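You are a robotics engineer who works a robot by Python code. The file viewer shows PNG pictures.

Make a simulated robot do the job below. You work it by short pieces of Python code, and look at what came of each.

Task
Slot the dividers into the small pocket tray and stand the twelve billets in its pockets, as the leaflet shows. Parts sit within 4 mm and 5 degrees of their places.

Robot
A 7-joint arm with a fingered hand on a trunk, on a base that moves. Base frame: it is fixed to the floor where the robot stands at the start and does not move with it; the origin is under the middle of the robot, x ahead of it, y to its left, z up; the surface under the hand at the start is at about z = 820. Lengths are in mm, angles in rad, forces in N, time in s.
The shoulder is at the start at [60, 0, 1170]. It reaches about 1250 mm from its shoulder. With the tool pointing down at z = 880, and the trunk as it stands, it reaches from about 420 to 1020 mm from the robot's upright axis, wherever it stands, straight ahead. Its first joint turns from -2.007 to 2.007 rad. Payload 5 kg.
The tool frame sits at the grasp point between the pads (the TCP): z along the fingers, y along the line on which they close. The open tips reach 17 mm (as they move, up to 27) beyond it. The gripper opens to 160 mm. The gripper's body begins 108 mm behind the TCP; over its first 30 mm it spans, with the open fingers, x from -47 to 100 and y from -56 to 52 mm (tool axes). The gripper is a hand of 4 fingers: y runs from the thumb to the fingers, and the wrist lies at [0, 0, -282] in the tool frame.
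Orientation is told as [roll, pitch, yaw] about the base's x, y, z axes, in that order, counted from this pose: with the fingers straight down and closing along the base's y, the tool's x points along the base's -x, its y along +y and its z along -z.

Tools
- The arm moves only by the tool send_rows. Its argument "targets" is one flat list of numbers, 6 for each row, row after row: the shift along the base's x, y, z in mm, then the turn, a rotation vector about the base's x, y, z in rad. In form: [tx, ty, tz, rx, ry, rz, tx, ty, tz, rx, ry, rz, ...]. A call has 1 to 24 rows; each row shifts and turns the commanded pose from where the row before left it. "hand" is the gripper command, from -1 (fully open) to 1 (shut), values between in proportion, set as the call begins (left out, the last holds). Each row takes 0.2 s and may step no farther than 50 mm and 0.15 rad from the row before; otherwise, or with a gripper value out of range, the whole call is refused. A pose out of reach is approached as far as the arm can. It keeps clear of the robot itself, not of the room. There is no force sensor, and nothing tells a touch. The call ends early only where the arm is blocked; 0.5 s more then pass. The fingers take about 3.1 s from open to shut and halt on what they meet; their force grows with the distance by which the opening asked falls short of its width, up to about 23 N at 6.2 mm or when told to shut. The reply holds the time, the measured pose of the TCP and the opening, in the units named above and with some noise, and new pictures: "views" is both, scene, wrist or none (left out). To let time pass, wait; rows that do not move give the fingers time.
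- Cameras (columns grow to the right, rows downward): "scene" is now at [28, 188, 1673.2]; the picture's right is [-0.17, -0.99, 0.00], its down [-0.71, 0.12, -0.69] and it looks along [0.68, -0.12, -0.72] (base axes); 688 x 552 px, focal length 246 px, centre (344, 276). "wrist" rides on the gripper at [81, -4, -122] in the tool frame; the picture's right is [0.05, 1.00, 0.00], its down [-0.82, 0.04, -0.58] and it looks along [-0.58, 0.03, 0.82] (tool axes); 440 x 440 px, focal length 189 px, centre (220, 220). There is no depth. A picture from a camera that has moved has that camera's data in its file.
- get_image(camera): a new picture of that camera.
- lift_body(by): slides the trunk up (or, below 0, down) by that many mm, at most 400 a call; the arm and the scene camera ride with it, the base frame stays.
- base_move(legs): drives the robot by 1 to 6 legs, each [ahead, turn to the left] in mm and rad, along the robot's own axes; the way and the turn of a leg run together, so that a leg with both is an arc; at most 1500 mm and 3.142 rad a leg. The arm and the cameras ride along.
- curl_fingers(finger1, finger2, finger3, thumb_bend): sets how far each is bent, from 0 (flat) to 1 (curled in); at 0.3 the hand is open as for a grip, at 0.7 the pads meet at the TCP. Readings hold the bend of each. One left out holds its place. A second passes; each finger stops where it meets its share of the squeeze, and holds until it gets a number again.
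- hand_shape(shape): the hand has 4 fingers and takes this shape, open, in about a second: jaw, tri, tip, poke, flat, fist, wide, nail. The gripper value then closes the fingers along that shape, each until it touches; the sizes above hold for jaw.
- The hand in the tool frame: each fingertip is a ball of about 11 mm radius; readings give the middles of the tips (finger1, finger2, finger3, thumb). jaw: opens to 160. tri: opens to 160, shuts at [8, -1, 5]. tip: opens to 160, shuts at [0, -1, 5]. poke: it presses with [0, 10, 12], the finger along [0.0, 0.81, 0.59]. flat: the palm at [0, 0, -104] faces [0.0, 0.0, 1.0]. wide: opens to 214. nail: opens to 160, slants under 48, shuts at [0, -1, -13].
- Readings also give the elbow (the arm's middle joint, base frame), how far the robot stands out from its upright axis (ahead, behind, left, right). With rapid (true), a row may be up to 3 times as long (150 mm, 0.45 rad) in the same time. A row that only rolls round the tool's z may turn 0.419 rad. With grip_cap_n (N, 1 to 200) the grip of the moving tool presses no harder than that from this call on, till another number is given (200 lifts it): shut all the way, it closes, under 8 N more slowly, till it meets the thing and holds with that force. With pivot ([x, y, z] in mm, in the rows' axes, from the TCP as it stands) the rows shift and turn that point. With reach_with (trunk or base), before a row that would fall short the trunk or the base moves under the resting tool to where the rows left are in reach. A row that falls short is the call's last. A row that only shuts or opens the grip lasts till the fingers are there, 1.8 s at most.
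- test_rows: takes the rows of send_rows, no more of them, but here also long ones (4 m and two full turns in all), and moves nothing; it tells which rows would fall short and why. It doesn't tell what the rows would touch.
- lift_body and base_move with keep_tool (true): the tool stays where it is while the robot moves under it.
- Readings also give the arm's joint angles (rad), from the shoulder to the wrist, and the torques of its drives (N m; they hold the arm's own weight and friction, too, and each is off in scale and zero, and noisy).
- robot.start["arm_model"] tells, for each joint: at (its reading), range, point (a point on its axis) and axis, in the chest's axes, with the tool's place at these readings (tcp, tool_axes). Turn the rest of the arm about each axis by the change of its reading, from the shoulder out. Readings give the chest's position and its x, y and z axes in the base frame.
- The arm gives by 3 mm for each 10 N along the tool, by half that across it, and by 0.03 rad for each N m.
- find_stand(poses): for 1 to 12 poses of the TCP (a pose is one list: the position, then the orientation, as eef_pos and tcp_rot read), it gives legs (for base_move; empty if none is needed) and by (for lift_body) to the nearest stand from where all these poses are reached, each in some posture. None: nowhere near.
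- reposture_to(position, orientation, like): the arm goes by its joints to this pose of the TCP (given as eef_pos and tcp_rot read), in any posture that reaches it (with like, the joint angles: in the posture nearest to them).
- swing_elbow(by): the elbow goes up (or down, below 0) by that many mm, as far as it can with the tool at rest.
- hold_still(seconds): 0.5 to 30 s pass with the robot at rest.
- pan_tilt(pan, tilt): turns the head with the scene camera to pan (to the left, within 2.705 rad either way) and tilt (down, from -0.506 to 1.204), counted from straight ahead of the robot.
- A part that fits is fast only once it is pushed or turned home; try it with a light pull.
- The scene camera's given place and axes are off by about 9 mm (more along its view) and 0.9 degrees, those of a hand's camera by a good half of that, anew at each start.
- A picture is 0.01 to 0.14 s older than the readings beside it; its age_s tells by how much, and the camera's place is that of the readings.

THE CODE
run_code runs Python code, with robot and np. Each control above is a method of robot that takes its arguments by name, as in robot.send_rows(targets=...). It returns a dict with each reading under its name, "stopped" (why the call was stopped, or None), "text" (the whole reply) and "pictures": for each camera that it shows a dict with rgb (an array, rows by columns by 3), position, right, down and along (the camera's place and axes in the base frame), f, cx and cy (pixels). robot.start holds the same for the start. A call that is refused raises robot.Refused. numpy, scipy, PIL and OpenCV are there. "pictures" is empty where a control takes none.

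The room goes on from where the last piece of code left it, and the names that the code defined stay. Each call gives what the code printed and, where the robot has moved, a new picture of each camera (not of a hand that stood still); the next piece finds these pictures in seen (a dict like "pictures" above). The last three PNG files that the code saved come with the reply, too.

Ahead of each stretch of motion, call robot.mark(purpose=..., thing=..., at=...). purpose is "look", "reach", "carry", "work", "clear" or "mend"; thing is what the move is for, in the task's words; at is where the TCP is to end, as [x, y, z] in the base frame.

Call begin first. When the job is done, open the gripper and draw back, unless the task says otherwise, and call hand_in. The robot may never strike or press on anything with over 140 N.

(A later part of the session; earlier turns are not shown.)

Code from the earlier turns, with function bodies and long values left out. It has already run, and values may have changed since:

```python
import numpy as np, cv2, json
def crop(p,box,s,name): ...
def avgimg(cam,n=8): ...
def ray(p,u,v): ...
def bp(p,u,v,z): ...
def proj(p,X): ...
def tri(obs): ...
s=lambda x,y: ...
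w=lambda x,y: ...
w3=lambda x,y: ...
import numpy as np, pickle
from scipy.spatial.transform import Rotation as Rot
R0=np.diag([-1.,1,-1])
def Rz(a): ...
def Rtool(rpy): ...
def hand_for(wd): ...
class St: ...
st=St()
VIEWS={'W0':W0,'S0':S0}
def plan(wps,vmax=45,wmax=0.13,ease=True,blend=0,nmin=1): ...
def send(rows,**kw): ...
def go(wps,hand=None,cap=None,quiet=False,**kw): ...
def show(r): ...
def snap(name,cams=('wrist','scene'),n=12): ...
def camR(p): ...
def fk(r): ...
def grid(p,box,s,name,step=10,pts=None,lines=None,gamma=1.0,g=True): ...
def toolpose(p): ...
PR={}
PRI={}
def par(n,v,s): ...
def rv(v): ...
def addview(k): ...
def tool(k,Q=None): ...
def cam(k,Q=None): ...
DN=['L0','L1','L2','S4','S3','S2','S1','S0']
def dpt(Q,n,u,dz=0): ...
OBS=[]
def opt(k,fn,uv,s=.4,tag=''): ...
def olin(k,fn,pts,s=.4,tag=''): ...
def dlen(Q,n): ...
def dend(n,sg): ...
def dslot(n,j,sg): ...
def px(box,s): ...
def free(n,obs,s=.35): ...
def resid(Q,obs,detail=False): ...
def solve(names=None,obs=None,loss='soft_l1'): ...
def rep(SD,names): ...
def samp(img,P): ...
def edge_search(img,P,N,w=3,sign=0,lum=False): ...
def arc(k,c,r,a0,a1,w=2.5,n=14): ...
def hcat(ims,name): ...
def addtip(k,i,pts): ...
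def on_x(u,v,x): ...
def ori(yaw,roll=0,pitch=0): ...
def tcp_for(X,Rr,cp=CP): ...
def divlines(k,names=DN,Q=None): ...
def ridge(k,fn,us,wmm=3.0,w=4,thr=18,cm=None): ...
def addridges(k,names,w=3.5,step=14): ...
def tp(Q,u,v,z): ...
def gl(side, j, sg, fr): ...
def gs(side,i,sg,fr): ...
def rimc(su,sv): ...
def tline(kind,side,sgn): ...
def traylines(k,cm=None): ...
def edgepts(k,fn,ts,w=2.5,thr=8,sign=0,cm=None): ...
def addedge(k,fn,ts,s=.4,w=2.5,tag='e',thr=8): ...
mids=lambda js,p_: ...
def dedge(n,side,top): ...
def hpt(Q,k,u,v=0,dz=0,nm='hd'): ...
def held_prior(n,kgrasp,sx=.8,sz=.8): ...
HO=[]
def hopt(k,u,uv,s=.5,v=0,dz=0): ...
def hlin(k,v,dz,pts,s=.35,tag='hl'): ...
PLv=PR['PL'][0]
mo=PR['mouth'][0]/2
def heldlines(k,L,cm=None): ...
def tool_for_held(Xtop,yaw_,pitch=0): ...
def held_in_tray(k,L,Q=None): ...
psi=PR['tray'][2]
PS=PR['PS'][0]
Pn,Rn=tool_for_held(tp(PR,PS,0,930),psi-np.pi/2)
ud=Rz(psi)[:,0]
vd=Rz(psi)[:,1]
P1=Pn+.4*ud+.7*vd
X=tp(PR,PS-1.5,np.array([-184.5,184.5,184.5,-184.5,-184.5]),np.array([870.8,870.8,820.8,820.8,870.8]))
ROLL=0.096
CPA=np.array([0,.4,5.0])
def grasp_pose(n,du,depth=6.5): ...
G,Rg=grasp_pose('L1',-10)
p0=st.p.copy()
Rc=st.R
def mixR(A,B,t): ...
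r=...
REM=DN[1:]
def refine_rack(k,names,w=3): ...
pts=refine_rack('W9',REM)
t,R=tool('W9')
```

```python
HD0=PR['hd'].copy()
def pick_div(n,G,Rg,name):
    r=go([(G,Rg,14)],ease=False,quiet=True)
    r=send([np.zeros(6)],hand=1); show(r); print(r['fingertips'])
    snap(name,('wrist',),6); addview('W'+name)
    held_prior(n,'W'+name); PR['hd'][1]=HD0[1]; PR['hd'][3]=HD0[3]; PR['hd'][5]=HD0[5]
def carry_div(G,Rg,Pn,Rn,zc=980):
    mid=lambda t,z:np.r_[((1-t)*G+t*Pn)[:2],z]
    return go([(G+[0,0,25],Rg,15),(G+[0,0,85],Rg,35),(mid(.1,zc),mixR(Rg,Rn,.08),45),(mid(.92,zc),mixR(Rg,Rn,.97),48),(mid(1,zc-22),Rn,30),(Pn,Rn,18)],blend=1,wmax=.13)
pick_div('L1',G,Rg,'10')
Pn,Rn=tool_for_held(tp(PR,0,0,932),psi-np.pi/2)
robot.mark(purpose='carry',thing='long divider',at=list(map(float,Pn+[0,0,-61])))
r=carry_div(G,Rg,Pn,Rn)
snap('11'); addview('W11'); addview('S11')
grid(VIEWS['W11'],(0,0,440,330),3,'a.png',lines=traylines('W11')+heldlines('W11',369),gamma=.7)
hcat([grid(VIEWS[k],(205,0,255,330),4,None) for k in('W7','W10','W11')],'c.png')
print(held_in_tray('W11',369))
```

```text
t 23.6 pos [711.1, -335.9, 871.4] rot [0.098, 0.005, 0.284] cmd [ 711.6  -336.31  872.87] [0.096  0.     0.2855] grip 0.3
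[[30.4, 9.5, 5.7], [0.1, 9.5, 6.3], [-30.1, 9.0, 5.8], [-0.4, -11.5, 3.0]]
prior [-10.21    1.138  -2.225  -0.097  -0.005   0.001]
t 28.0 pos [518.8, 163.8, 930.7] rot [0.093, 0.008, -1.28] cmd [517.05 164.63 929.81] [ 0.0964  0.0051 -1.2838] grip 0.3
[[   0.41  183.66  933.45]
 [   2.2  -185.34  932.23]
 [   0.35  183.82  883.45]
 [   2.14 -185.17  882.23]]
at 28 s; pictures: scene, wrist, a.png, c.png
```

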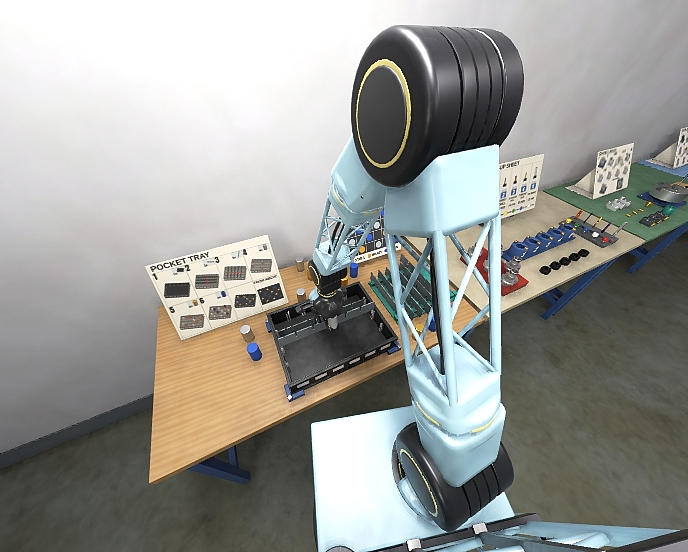

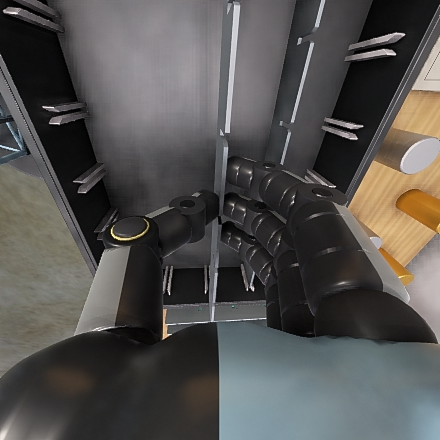

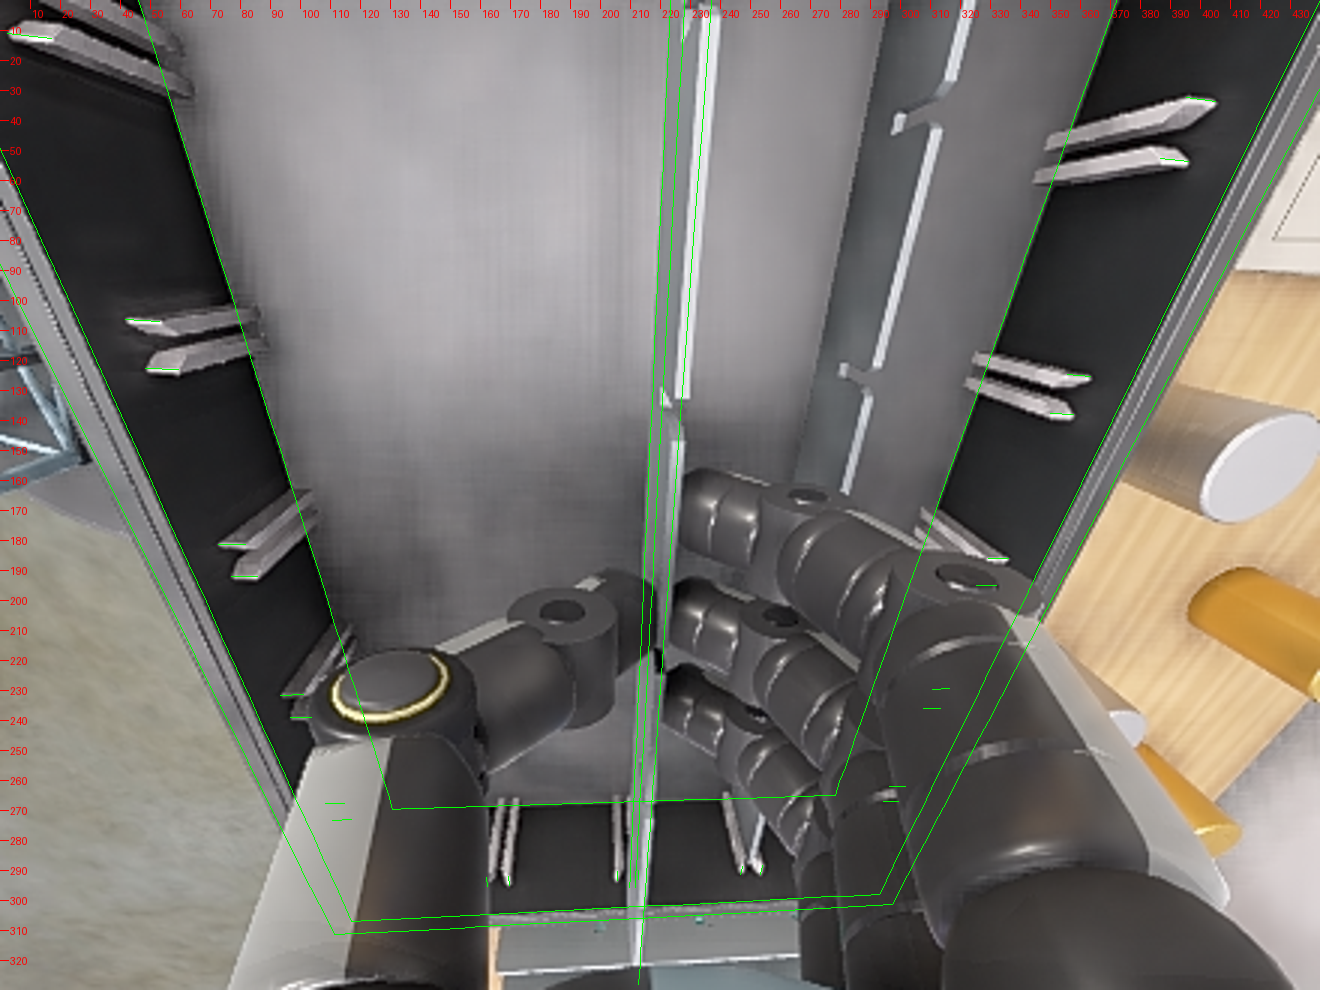

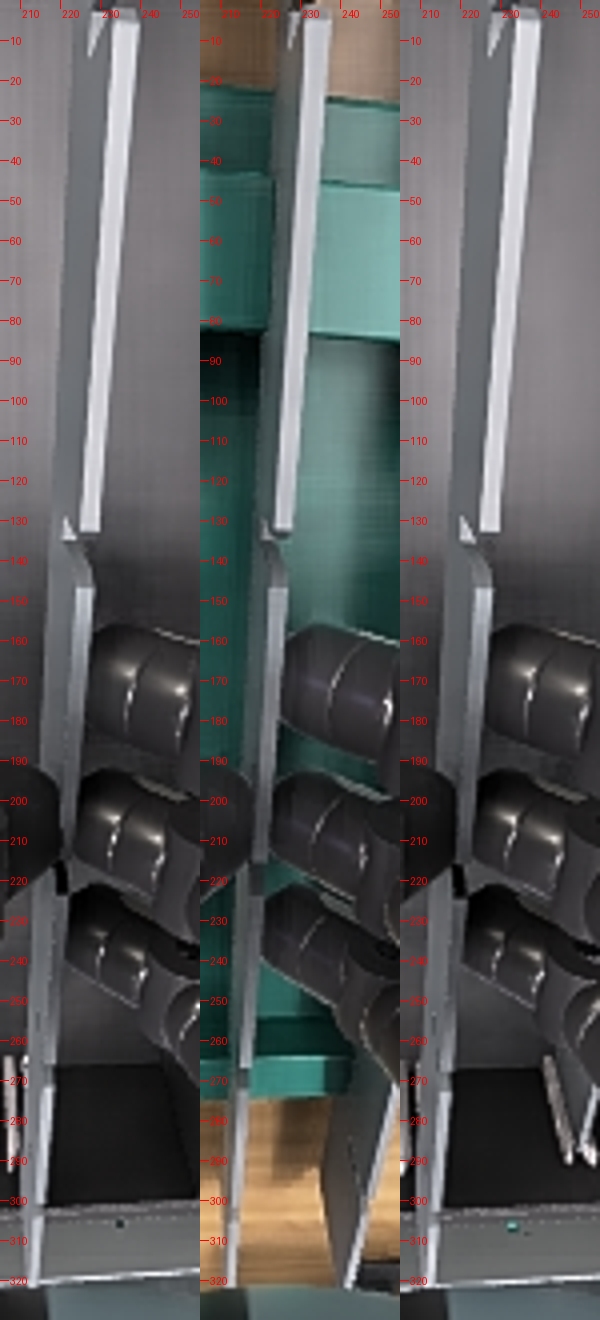

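```python
MASK=np.zeros((440,440),np.uint8)
for poly in [[(75,335),(102,248),(104,228),(120,215),(145,215),(168,205),(172,196),(190,194),(205,188),(220,195),(220,218),(207,225),(205,240),(190,244),(164,258),(164,345)],[(226,158),(237,154),(262,159),(283,163),(290,172),(310,182),(332,185),(349,198),(349,210),(412,298),(440,335),(440,440),(265,440),(265,285),(240,262),(238,252),(220,242)],[(0,375),(75,333),(130,322),(250,320),(310,335),(440,340),(440,440),(0,440)]]:
    cv2.fillPoly(MASK,[np.array(poly,np.int32)],1)
MASK=cv2.dilate(MASK,np.ones((7,7),np.uint8))
MASKD=MASK.copy(); cv2.fillPoly(MASKD,[np.array([(218,0),(244,0),(220,330),(204,330)],np.int32)],1)
def vis(P,M):
    P=np.asarray(P).reshape(-1,2); i=np.clip(P.astype(int),0,439); return P[M[i[:,1],i[:,0]]==0]
def robust_solve(names,obs,cut=1.0):
    SD=solve(names,obs); o2=[]
    for o,e in zip(obs,resid(PR,obs,True)):
        if o[2]=='l':
            keep=np.abs(e)<cut
            if keep.sum(): o2.append((o[0],o[1],'l',o[3][keep],o[4],o[5]))
        else: o2.append(o)
    SD=solve(names,o2); print('  ',[(o[5],len(e),round(float(np.median(e)),2)) for o,e in zip(o2,resid(PR,o2,True))]); return SD,o2
def refine_tray(k,M=None,extra=[],floors=True):
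    M=MASKD if M is None else M; obs=list(extra); allp=[]
    PRI['v'+k]=(np.zeros(6),np.array([.6,.6,.6,.002,.002,.002]))
    for kind in(('floor','rin') if floors else ('rin',)):
      for side,sgn in[('u',-1),('u',1),('v',-1),('v',1)]:
        fn=tline(kind,side,sgn); p_=PR['PL'][0] if side=='u' else PR['PS'][0]
        ts=np.array([j*p_+d*p_ for j in (range(-3,3) if side=='u' else range(-2,2)) for d in(.3,.4,.5,.6,.7)])
        if kind=='rin': continue
        pts=vis(edgepts(k,lambda t:fn(PR,t),ts,2.5,14),M)
        if len(pts)>2: obs.append((k,fn,'l',pts,.35,kind+side+str(sgn))); allp.append(pts)
    SD,o2=robust_solve(['v'+k],obs,.7); t,R=tool(k); print('  act-cmd',t-st.p,Rot.from_matrix(R@R0@st.R.as_matrix().T).as_rotvec()*1000,'sd',SD['v'+k][:3])
    return np.vstack([o[3] for o in o2 if o[2]=='l'])
def refine_held(k,us_top,us_bot,clicks=[]):
    global HO
    HO=[]; h=PR['hd'].copy(); PRI['hd']=(h,np.array([.7,1.5,.7,.05,.004,.01]))
    for u,uv,s_ in clicks: hopt(k,u,uv,s_)
    rp_=ridge(k,lambda u:hpt(PR,k,u),us_top,w=2.5,thr=8); hlin(k,0,0,rp_,tag='top')
    ep=edgepts(k,lambda t:hpt(PR,k,t,-1.5,-50),us_bot,w=2.5,thr=3); hlin(k,-1.5,-50,ep,tag='bot')
    SD,o2=robust_solve(['hd'],HO,.6); rep(SD,['hd']); return np.vstack([o[3] for o in o2 if o[2]=='l'])
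UT=np.r_[-118:-70:6,-55:-35:6,70:118:10,132:165:10]; UB=np.r_[-125:-20:6]
p1=refine_tray('W11'); p2=refine_held('W11',UT,UB,[(-2*PLv+mo,(236.6,5.0),.5),(-PLv-mo,(227.5,132.9),.5),(-PLv+mo,(226,146.9),.5),(PLv-mo,(217.5,266.8),.7),(PLv+mo,(217,272.8),.7)])
print(held_in_tray('W11',369))
grid(VIEWS['W11'],(0,0,440,330),3,'a.png',pts=np.vstack([p1,p2]),gamma=.7)
```

```text
cost 5.292913885913034 n 36
cost 5.292913885913034 n 36
   [('flooru-1', 15, 0.01), ('flooru1', 13, 0.02), ('floorv-1', 8, 0.05)]
  act-cmd [ 1.24 -0.28  0.34] [2.05 2.48 5.  ] sd [0.32 0.47 0.15]
cost 19.19594609492852 n 48
cost 11.92147967160935 n 47
   [('hp', 2, 0.33), ('hp', 2, -0.23), ('hp', 2, 0.13), ('hp', 2, -0.17), ('hp', 2, -0.35), ('top', 21, -0.0), ('bot', 16, 0.04)]
hd [-9.8585 -0.0671 -1.9325 -0.1037 -0.0042 -0.0042] +- [0.1322 0.066  0.3653 0.0018 0.0033 0.0007]
[[   0.71  184.22  932.68]
 [   0.97 -184.77  931.31]
 [   0.26  184.41  882.68]
 [   0.51 -184.59  881.31]]
at 28 s; pictures: a.png
```

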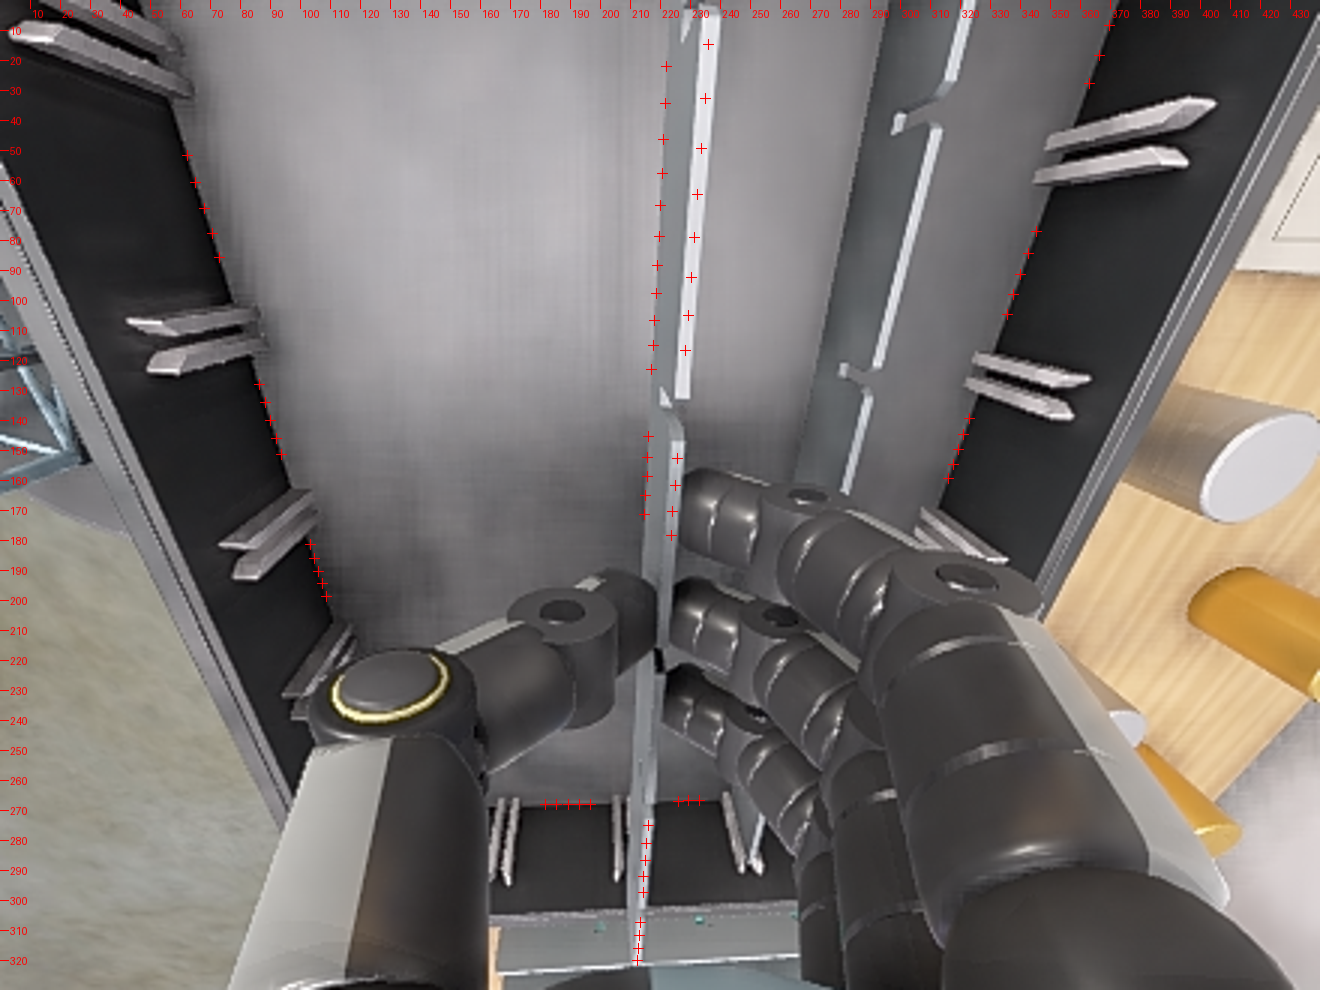

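```python
def to_tray(X): c=PR['tray']; return (np.array(X)-[c[0],c[1],0])@Rz(c[2])
print([to_tray(bp(cam('W11'),*q,870.8)) for q in[(316.7,27.3),(312,43),(292.5,122.3),(289.5,132)]])
def lower(k,L,along,target,press=1.2,name=None,v1=7,v2=12):
    c=held_in_tray(k,L); lat=0 if along=='v' else 1
    m=c.mean(0); mb=c[2:].mean(0); d=np.zeros(3); d[:2]=np.array(target)-(.5*m+.5*mb)[:2]
    dz=PR['zf'][0]-press-mb[2]; dw=Rz(psi)@d; P1=st.p+dw; Rn=st.R
    ang=np.arctan2(*( (c[3]-c[2])[[1,0]] )); want=-np.pi/2 if along=='v' else 0
    Rn=Rot.from_rotvec([0,0,(want-ang) if abs(want-ang)>.002 else 0])*Rn
    print('corr',d,'dz',dz,'dyaw',want-ang)
    return go([(P1+[0,0,-5],Rn,v1),(P1+[0,0,-22],Rn,v1),(P1+[0,0,dz],Rn,v2)],ease=False)
r=lower('W11',369,'v',(0,0))
snap('12'); addview('W12'); addview('S12'); print(r['fingertips'],r['joint torques'])
X=tp(PR,0-1.5,np.array([-184.5,184.5,184.5,-184.5,-184.5]),np.array([870.8,870.8,820.8,820.8,870.8]))
hcat([grid(VIEWS[k],(205,0,255,330),4,None) for k in('W11','W12')],'c.png')
grid(VIEWS['S12'],(260,280,400,365),9,'b.png',lines=[proj(cam('S12'),X)],gamma=.7)
print(held_in_tray('W12',369))
```

```text
[array([ 69.51, 129.76, 870.8 ]), array([ 68.96, 121.21, 870.8 ]), array([ 69.49,  67.08, 870.8 ]), array([ 68.97,  58.77, 870.8 ])]
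corr [-0.5   0.14  0.  ] dz -62.4259685222371 dyaw -0.0006895691258330672
t 29.9 pos [516.1, 165.2, 869.9] rot [0.098, 0.006, -1.277] cmd [516.53 164.62 867.38] [ 0.0964  0.0051 -1.2838] grip 0.6
[[30.4, 9.5, 5.7], [-0.2, 7.7, 5.6], [-30.4, 8.2, 6.4], [-0.4, -11.5, 3.0]] [-1.7, -26.69, -0.73, -3.84, 0.07, -0.02, 0.16]
[[  -1.28  185.22  871.95]
 [  -0.36 -183.77  870.56]
 [  -1.6   185.41  821.95]
 [  -0.68 -183.59  820.56]]
at 30 s; pictures: scene, wrist, c.png, b.png
```

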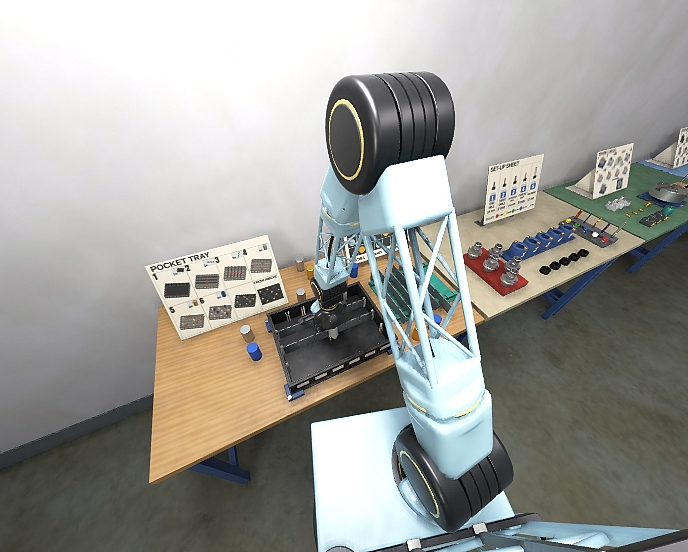

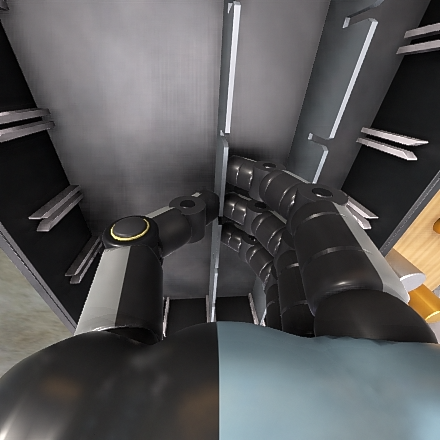

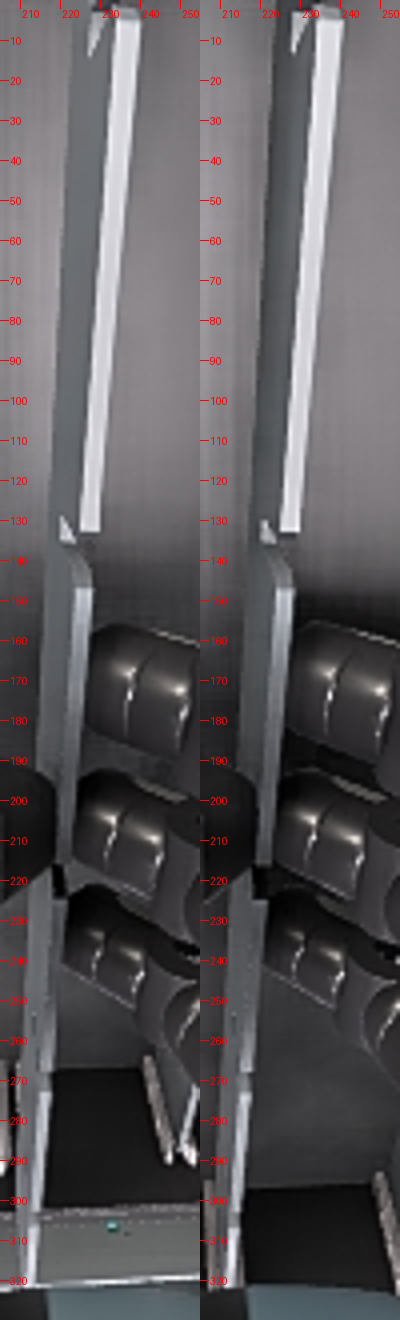

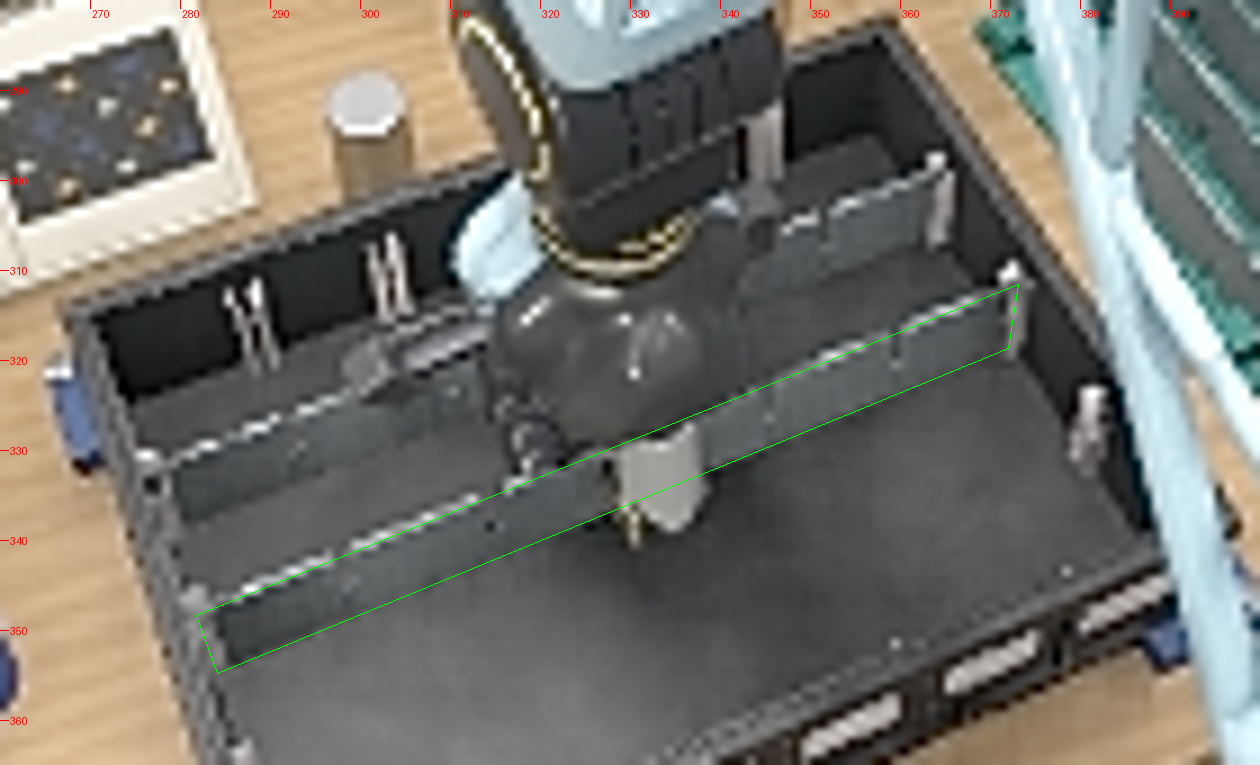

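```python
def release_and_go(n,du,name,thing,REM,depth=6.5,gp=None,zt=945):
    robot.mark(purpose='clear',thing=thing[0],at=list(map(float,st.p+[0,0,45])))
    r=send([np.zeros(6)],hand=hand_for(12)); show(r)
    G,Rg=gp if gp is not None else grasp_pose(n,du,depth)
    robot.mark(purpose='reach',thing=thing[1],at=list(map(float,G)))
    p0=st.p.copy(); Rc=st.R
    r=go([(p0+[0,0,25],Rc,20),(p0+[0,0,65],Rc,35),(np.r_[(.12*p0+.88*G)[:2],zt],mixR(Rc,Rg,.95),48),(G+[0,0,60],Rg,35),(G+[0,0,28],Rg,25)],blend=1,wmax=.14)
    snap(name); k='W'+name; addview(k); addview('S'+name); print(r['fingertips'])
    pts=refine_rack(k,REM)
    t,R=tool(k); print(n,'in tool',(dpt(PR,n,[du-30,du,du+30],28-depth)-t)@R)
    grid(VIEWS[k],(0,0,440,330),3,'a.png',pts=pts,lines=divlines(k,REM))
    grid(VIEWS['S'+name],(260,275,410,405),8,'b.png',gamma=.7)
    return G,Rg
G,Rg=release_and_go('L2',-10,'13',('long divider','long divider'),DN[2:])
```

```text
t 31.5 pos [516.0, 164.6, 868.0] rot [0.096, 0.006, -1.279] cmd [516.53 164.62 867.38] [ 0.0964  0.0051 -1.2838] grip 12.2
t 35.5 pos [700.8, -298.8, 900.2] rot [0.097, 0.001, 0.28] cmd [ 700.32 -298.    900.87] [ 0.096  -0.      0.2855] grip 12.9
[[30.7, 16.2, 6.0], [-0.2, 15.2, 5.4], [-30.1, 15.7, 6.9], [0.3, -18.9, 3.7]]
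cost 3.772505294423085 n 64
rL2 18 0.02; rS4 12 0.03; rS3 8 -0.05; rS2 10 0.01; rS1 8 0.03; rS0 8 -0.04; 
act-cmd [ 0.44 -0.16 -0.59] [-0.6   1.31 -3.43]
L2 in tool [[ 30.37   0.63   4.48]
 [  0.37   0.73   4.44]
 [-29.63   0.84   4.41]]
at 36 s; pictures: scene, wrist, a.png, b.png
```

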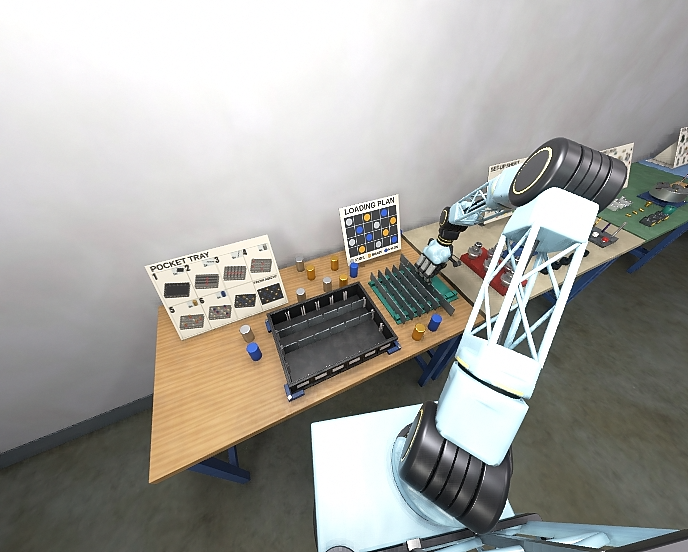

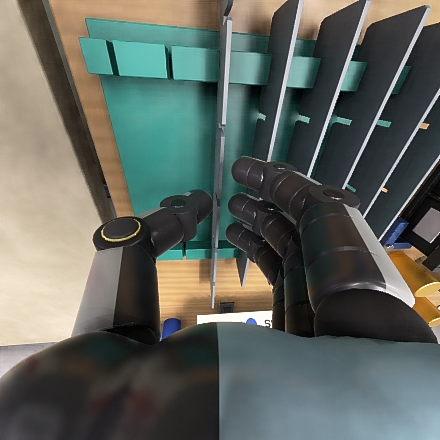

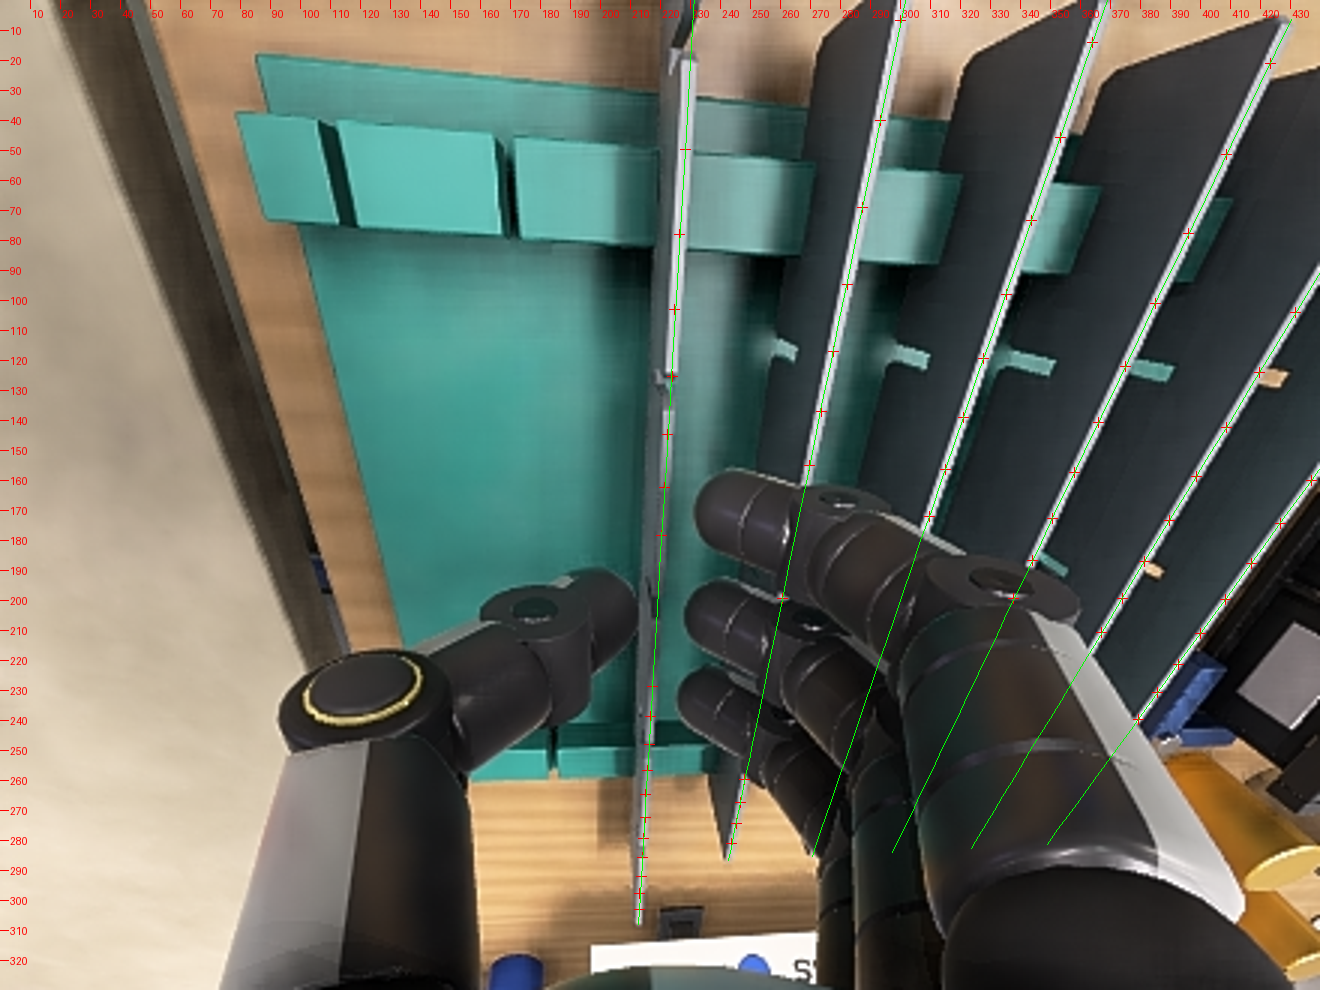

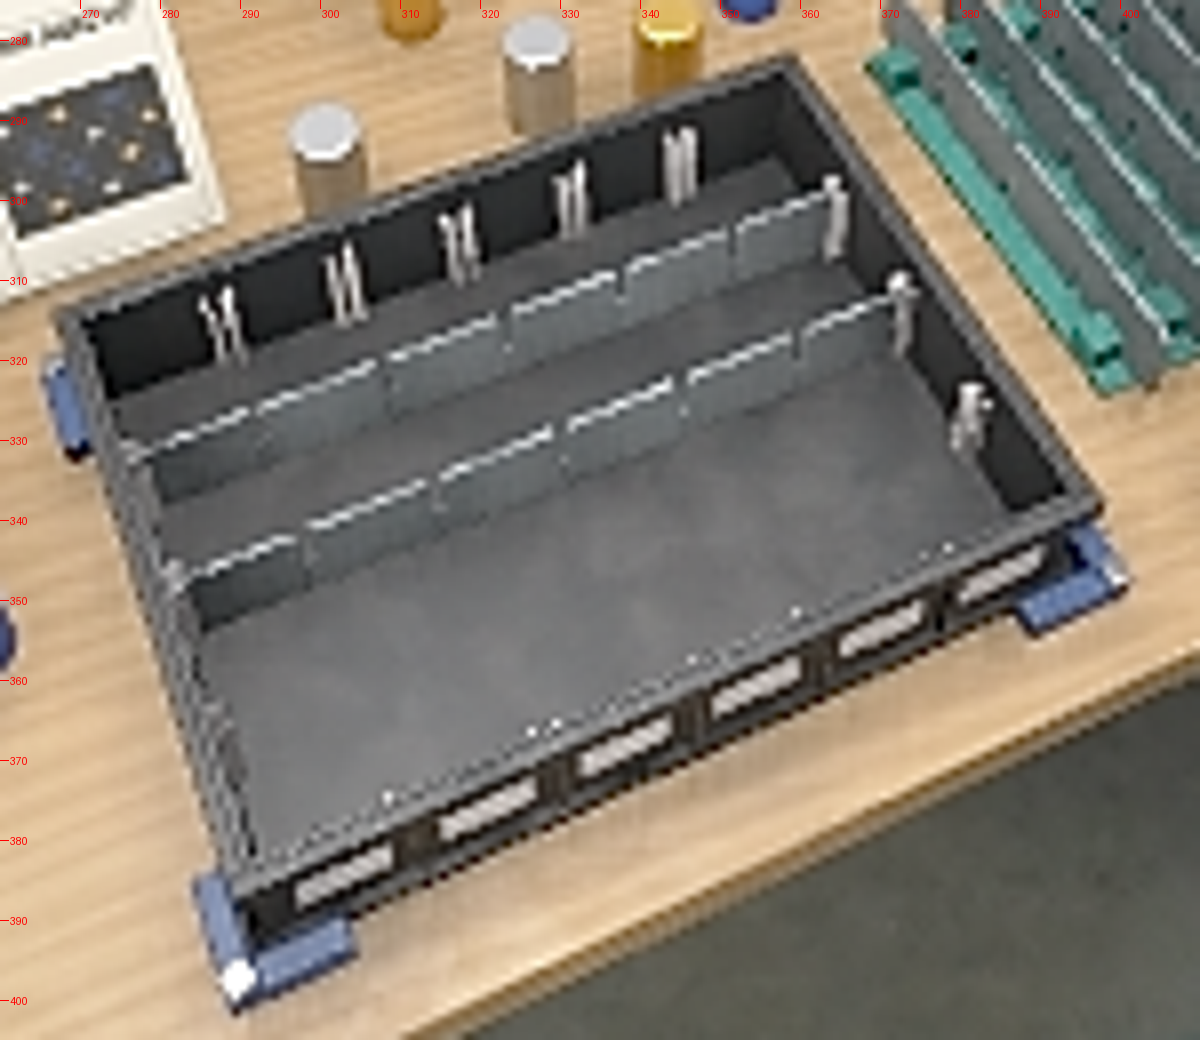

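```python
def test_to(P_,R_):
    r=robot.test_rows(targets=[float(x) for x in np.r_[0,0,60,0,0,0,np.array(P_)-st.p-[0,0,60],(R_*st.R.inv()).as_rotvec()]]); print(r['text'])
test_to(tp(PR,-PS,10,868),ori(psi-np.pi/2,ROLL))
pick_div('L2',G,Rg,'14')
Pn,Rn=tool_for_held(tp(PR,-PS,0,932),psi-np.pi/2)
robot.mark(purpose='carry',thing='long divider',at=list(map(float,Pn+[0,0,-61])))
r=carry_div(G,Rg,Pn,Rn); print(r['joint angles'],r['chest position'])
snap('15'); addview('W15'); addview('S15')
p1=refine_tray('W15'); p2=refine_held('W15',UT,UB)
print(held_in_tray('W15',369))
cm=cam('W15'); mp=[proj(cm,hpt(PR,'W15',j*PLv+s_*mo)[0]) for j in(-2,-1,1) for s_ in(-1,1)]
grid(VIEWS['W15'],(0,0,440,330),3,'a.png',lines=traylines('W15'),pts=np.vstack([p1,p2]),gamma=.7)
hcat([grid(VIEWS[k],(205,0,255,330),4,None,pts=(mp if k=='W15' else None)) for k in('W11','W14','W15')],'c.png')
```

```text
every row is in reach
fingertips at the last pose, as now bent (base frame): [[459.0, 178.0, 863.0], [468.0, 150.0, 863.0], [476.0, 121.0, 863.0], [434.0, 140.0, 862.0]]
t 38.1 pos [700.5, -297.6, 872.2] rot [0.096, 0.001, 0.278] cmd [ 700.32 -298.    872.87] [0.096  0.     0.2855] grip 0.4
[[30.6, 9.4, 6.6], [-1.2, 10.1, 5.5], [-31.1, 9.9, 5.3], [0.1, -10.7, 3.4]]
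prior [-8.8    1.309 -2.225 -0.095 -0.     0.007]
t 42.6 pos [451.9, 143.7, 929.2] rot [0.093, 0.007, -1.28] cmd [451.37 143.77 929.76] [ 0.0964  0.0001 -1.2841] grip 0.3
[-0.314, 0.318, 0.042, 2.484, -0.051, 0.248, 0.113] [-0.7, 0.1, 1168.7]
cost 22.27244831622458 n 35
cost 6.243953207998825 n 33
   [('flooru-1', 11, -0.02), ('flooru1', 14, 0.02), ('floorv-1', 8, -0.02)]
  act-cmd [ 0.46  0.34 -0.49] [5.51 4.79 4.4 ] sd [0.27 0.48 0.25]
cost 10.244789753196418 n 36
cost 10.244789753196418 n 36
   [('top', 19, 0.01), ('bot', 17, 0.03)]
hd [-8.7976  0.9631 -2.2302 -0.0898 -0.0004  0.016 ] +- [0.7    0.075  0.6998 0.002  0.004  0.0008]
[[ -71.36  184.64  932.54]
 [ -63.92 -184.28  930.5 ]
 [ -71.19  184.92  882.55]
 [ -63.74 -183.99  880.5 ]]
at 43 s; pictures: scene, wrist, a.png, c.png
```

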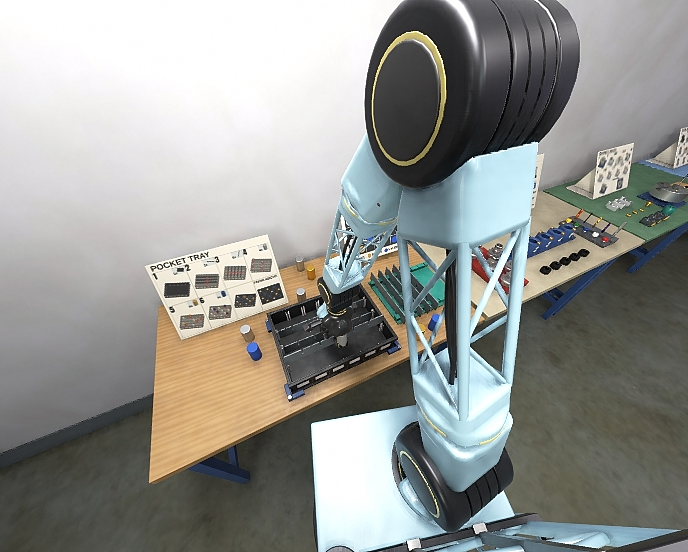

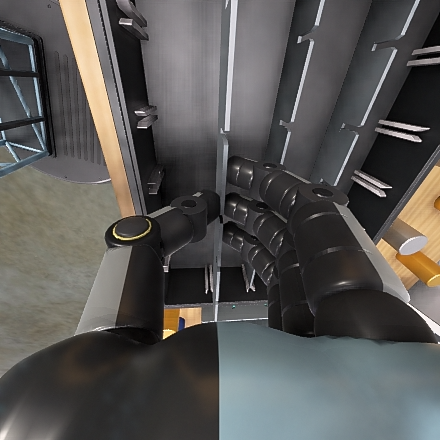

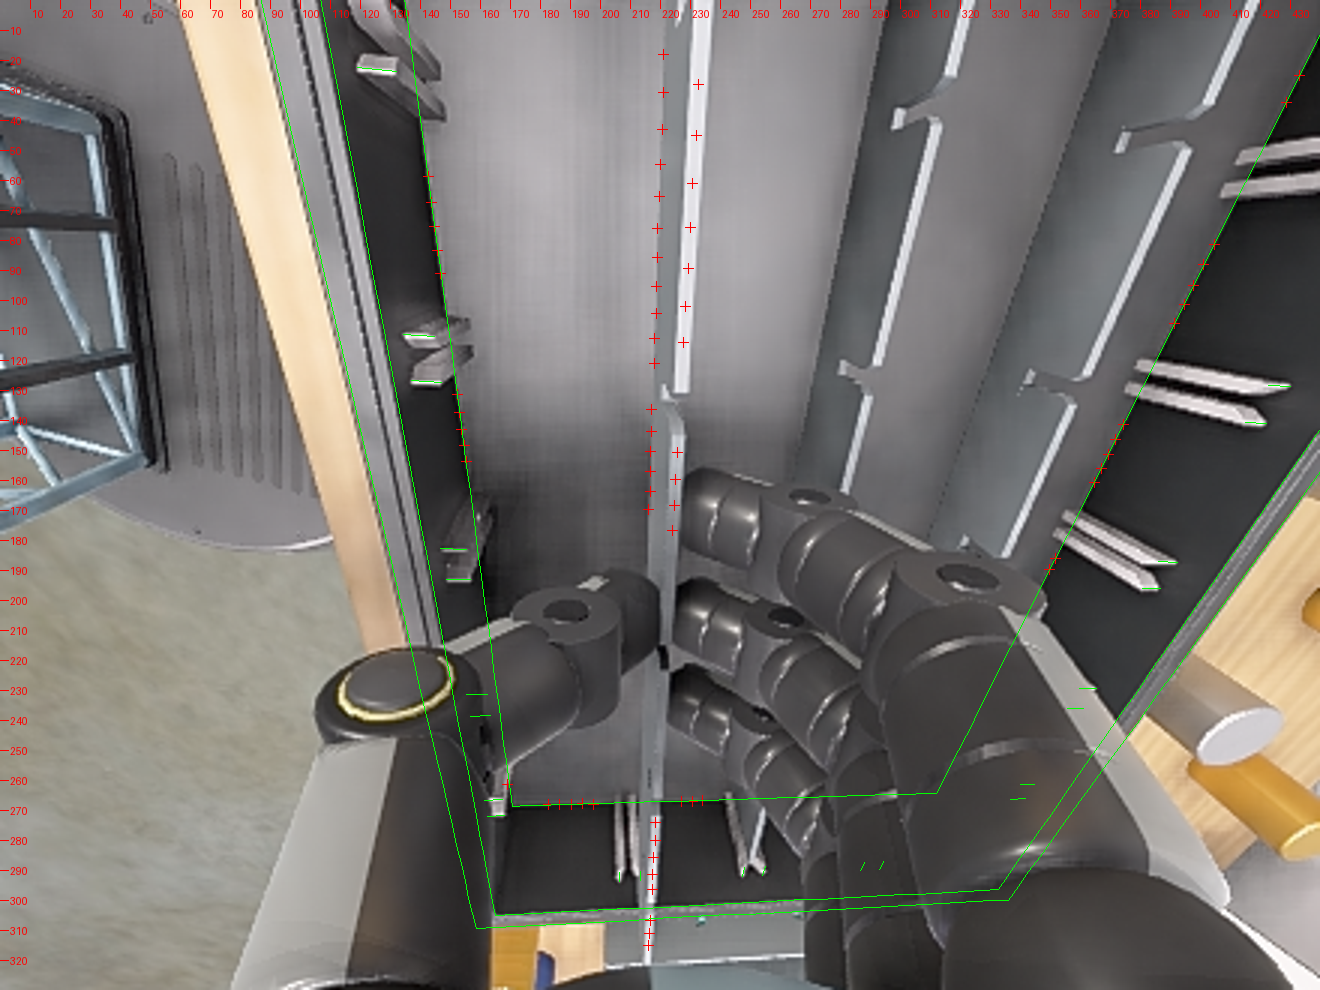

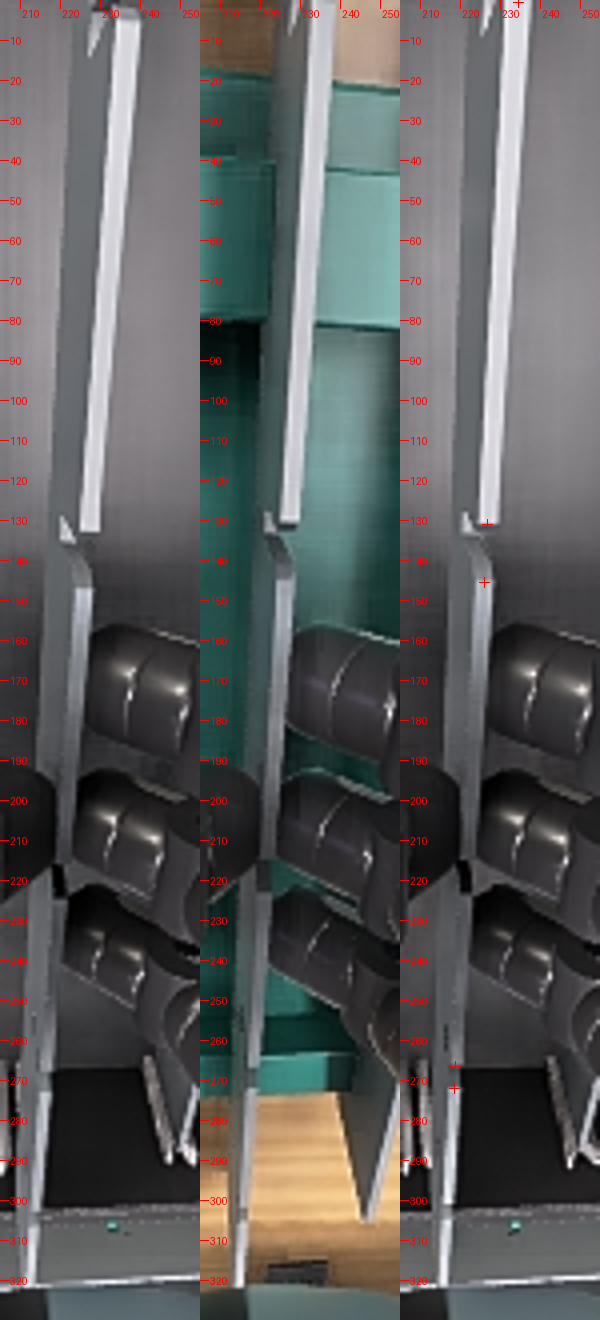

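```python
def align(k,L,along,target,zb=879.5):
    t,R=tool(k); yw=psi-np.pi/2 if along=='v' else psi
    Pn,Rn=tool_for_held(tp(PR,target[0],target[1],zb+50),yw)
    dR=Rn*Rot.from_matrix(R@R0).inv(); print('align',Pn-t,dR.as_rotvec()*1000)
    return go([(st.p+Pn-t,dR*st.R,10)],ease=False)
r=align('W15',369,'v',(-PS,0.2))
snap('16',('wrist',)); addview('W16')
p1=refine_tray('W16'); p2=refine_held('W16',UT,UB); print(held_in_tray('W16',369))
```

```text
align [-1.05 -0.29 -2.07] [ -6.36   1.86 -20.17]
t 43.3 pos [452.9, 142.8, 926.4] rot [0.09, -0.006, -1.304] cmd [450.32 143.48 927.69] [ 0.0928 -0.0055 -1.3042] grip 0.3
cost 25.754303427913527 n 35
cost 5.81669847326313 n 33
   [('flooru-1', 12, 0.03), ('flooru1', 13, -0.05), ('floorv-1', 8, 0.02)]
  act-cmd [ 0.83  0.06 -1.01] [-0.03  1.6   1.57] sd [0.27 0.48 0.25]
cost 7.825042171033094 n 37
cost 7.825042170901512 n 37
   [('top', 20, 0.03), ('bot', 17, 0.03)]
hd [-8.7976  0.9583 -2.2302 -0.0898 -0.0005  0.0159] +- [0.7    0.0734 0.6998 0.0019 0.004  0.0007]
[[ -68.11  184.34  927.85]
 [ -69.19 -184.65  930.21]
 [ -68.04  184.02  877.85]
 [ -69.12 -184.97  880.21]]
at 43 s; pictures: scene, wrist
```

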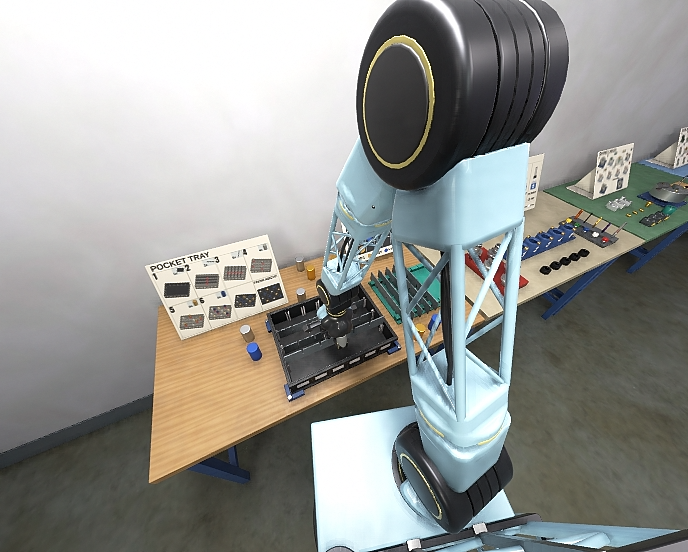

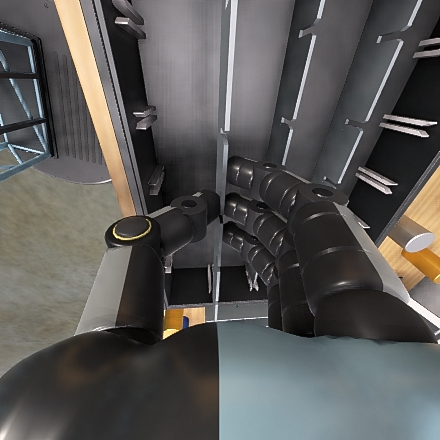

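```python
r=lower('W16',369,'v',(-PS,0),press=1.0)
snap('17'); addview('W17'); addview('S17'); print(r['fingertips'],r['joint torques'])
X=tp(PR,-PS-1.5,np.array([-184.5,184.5,184.5,-184.5,-184.5]),np.array([870.8,870.8,820.8,820.8,870.8]))
hcat([grid(VIEWS[k],(195,0,255,330),4,None) for k in('W16','W17')],'c.png')
grid(VIEWS['S17'],(265,295,405,395),9,'b.png',lines=[proj(cam('S17'),X)],gamma=.7)
print(held_in_tray('W17',369))
print([to_tray(bp(cam('W15'),*q,870.8)) for q in[(316.7,25.7),(312,41),(292.5,122),(289.5,131.7),(402.5,35),(395,49.7),(362,125),(357,134.5)]])
```

```text
corr [-0.3   0.39  0.  ] dz -59.261799573054304 dyaw 0.002935739729988285
t 45.0 pos [449.8, 144.0, 869.4] rot [0.092, -0.007, -1.303] cmd [449.92 143.77 868.43] [ 0.0928 -0.0055 -1.3013] grip 0.4
[[30.6, 9.4, 6.6], [-1.2, 10.1, 5.5], [-31.1, 9.9, 5.3], [0.1, -10.7, 3.4]] [-1.6, -25.2, -0.11, -4.35, 0.1, -0.44, 0.29]
[[ -68.55  185.71  870.72]
 [ -70.22 -183.28  873.28]
 [ -68.48  185.36  820.72]
 [ -70.15 -183.63  823.28]]
[array([ -0.74, 129.61, 870.8 ]), array([ -1.38, 121.39, 870.8 ]), array([ -0.54,  66.73, 870.8 ]), array([ -1.07,  58.48, 870.8 ]), array([ 69.33, 130.06, 870.8 ]), array([ 68.56, 121.56, 870.8 ]), array([ 69.19,  67.57, 870.8 ]), array([ 68.4 ,  59.08, 870.8 ])]
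at 45 s; pictures: scene, wrist, c.png, b.png
```

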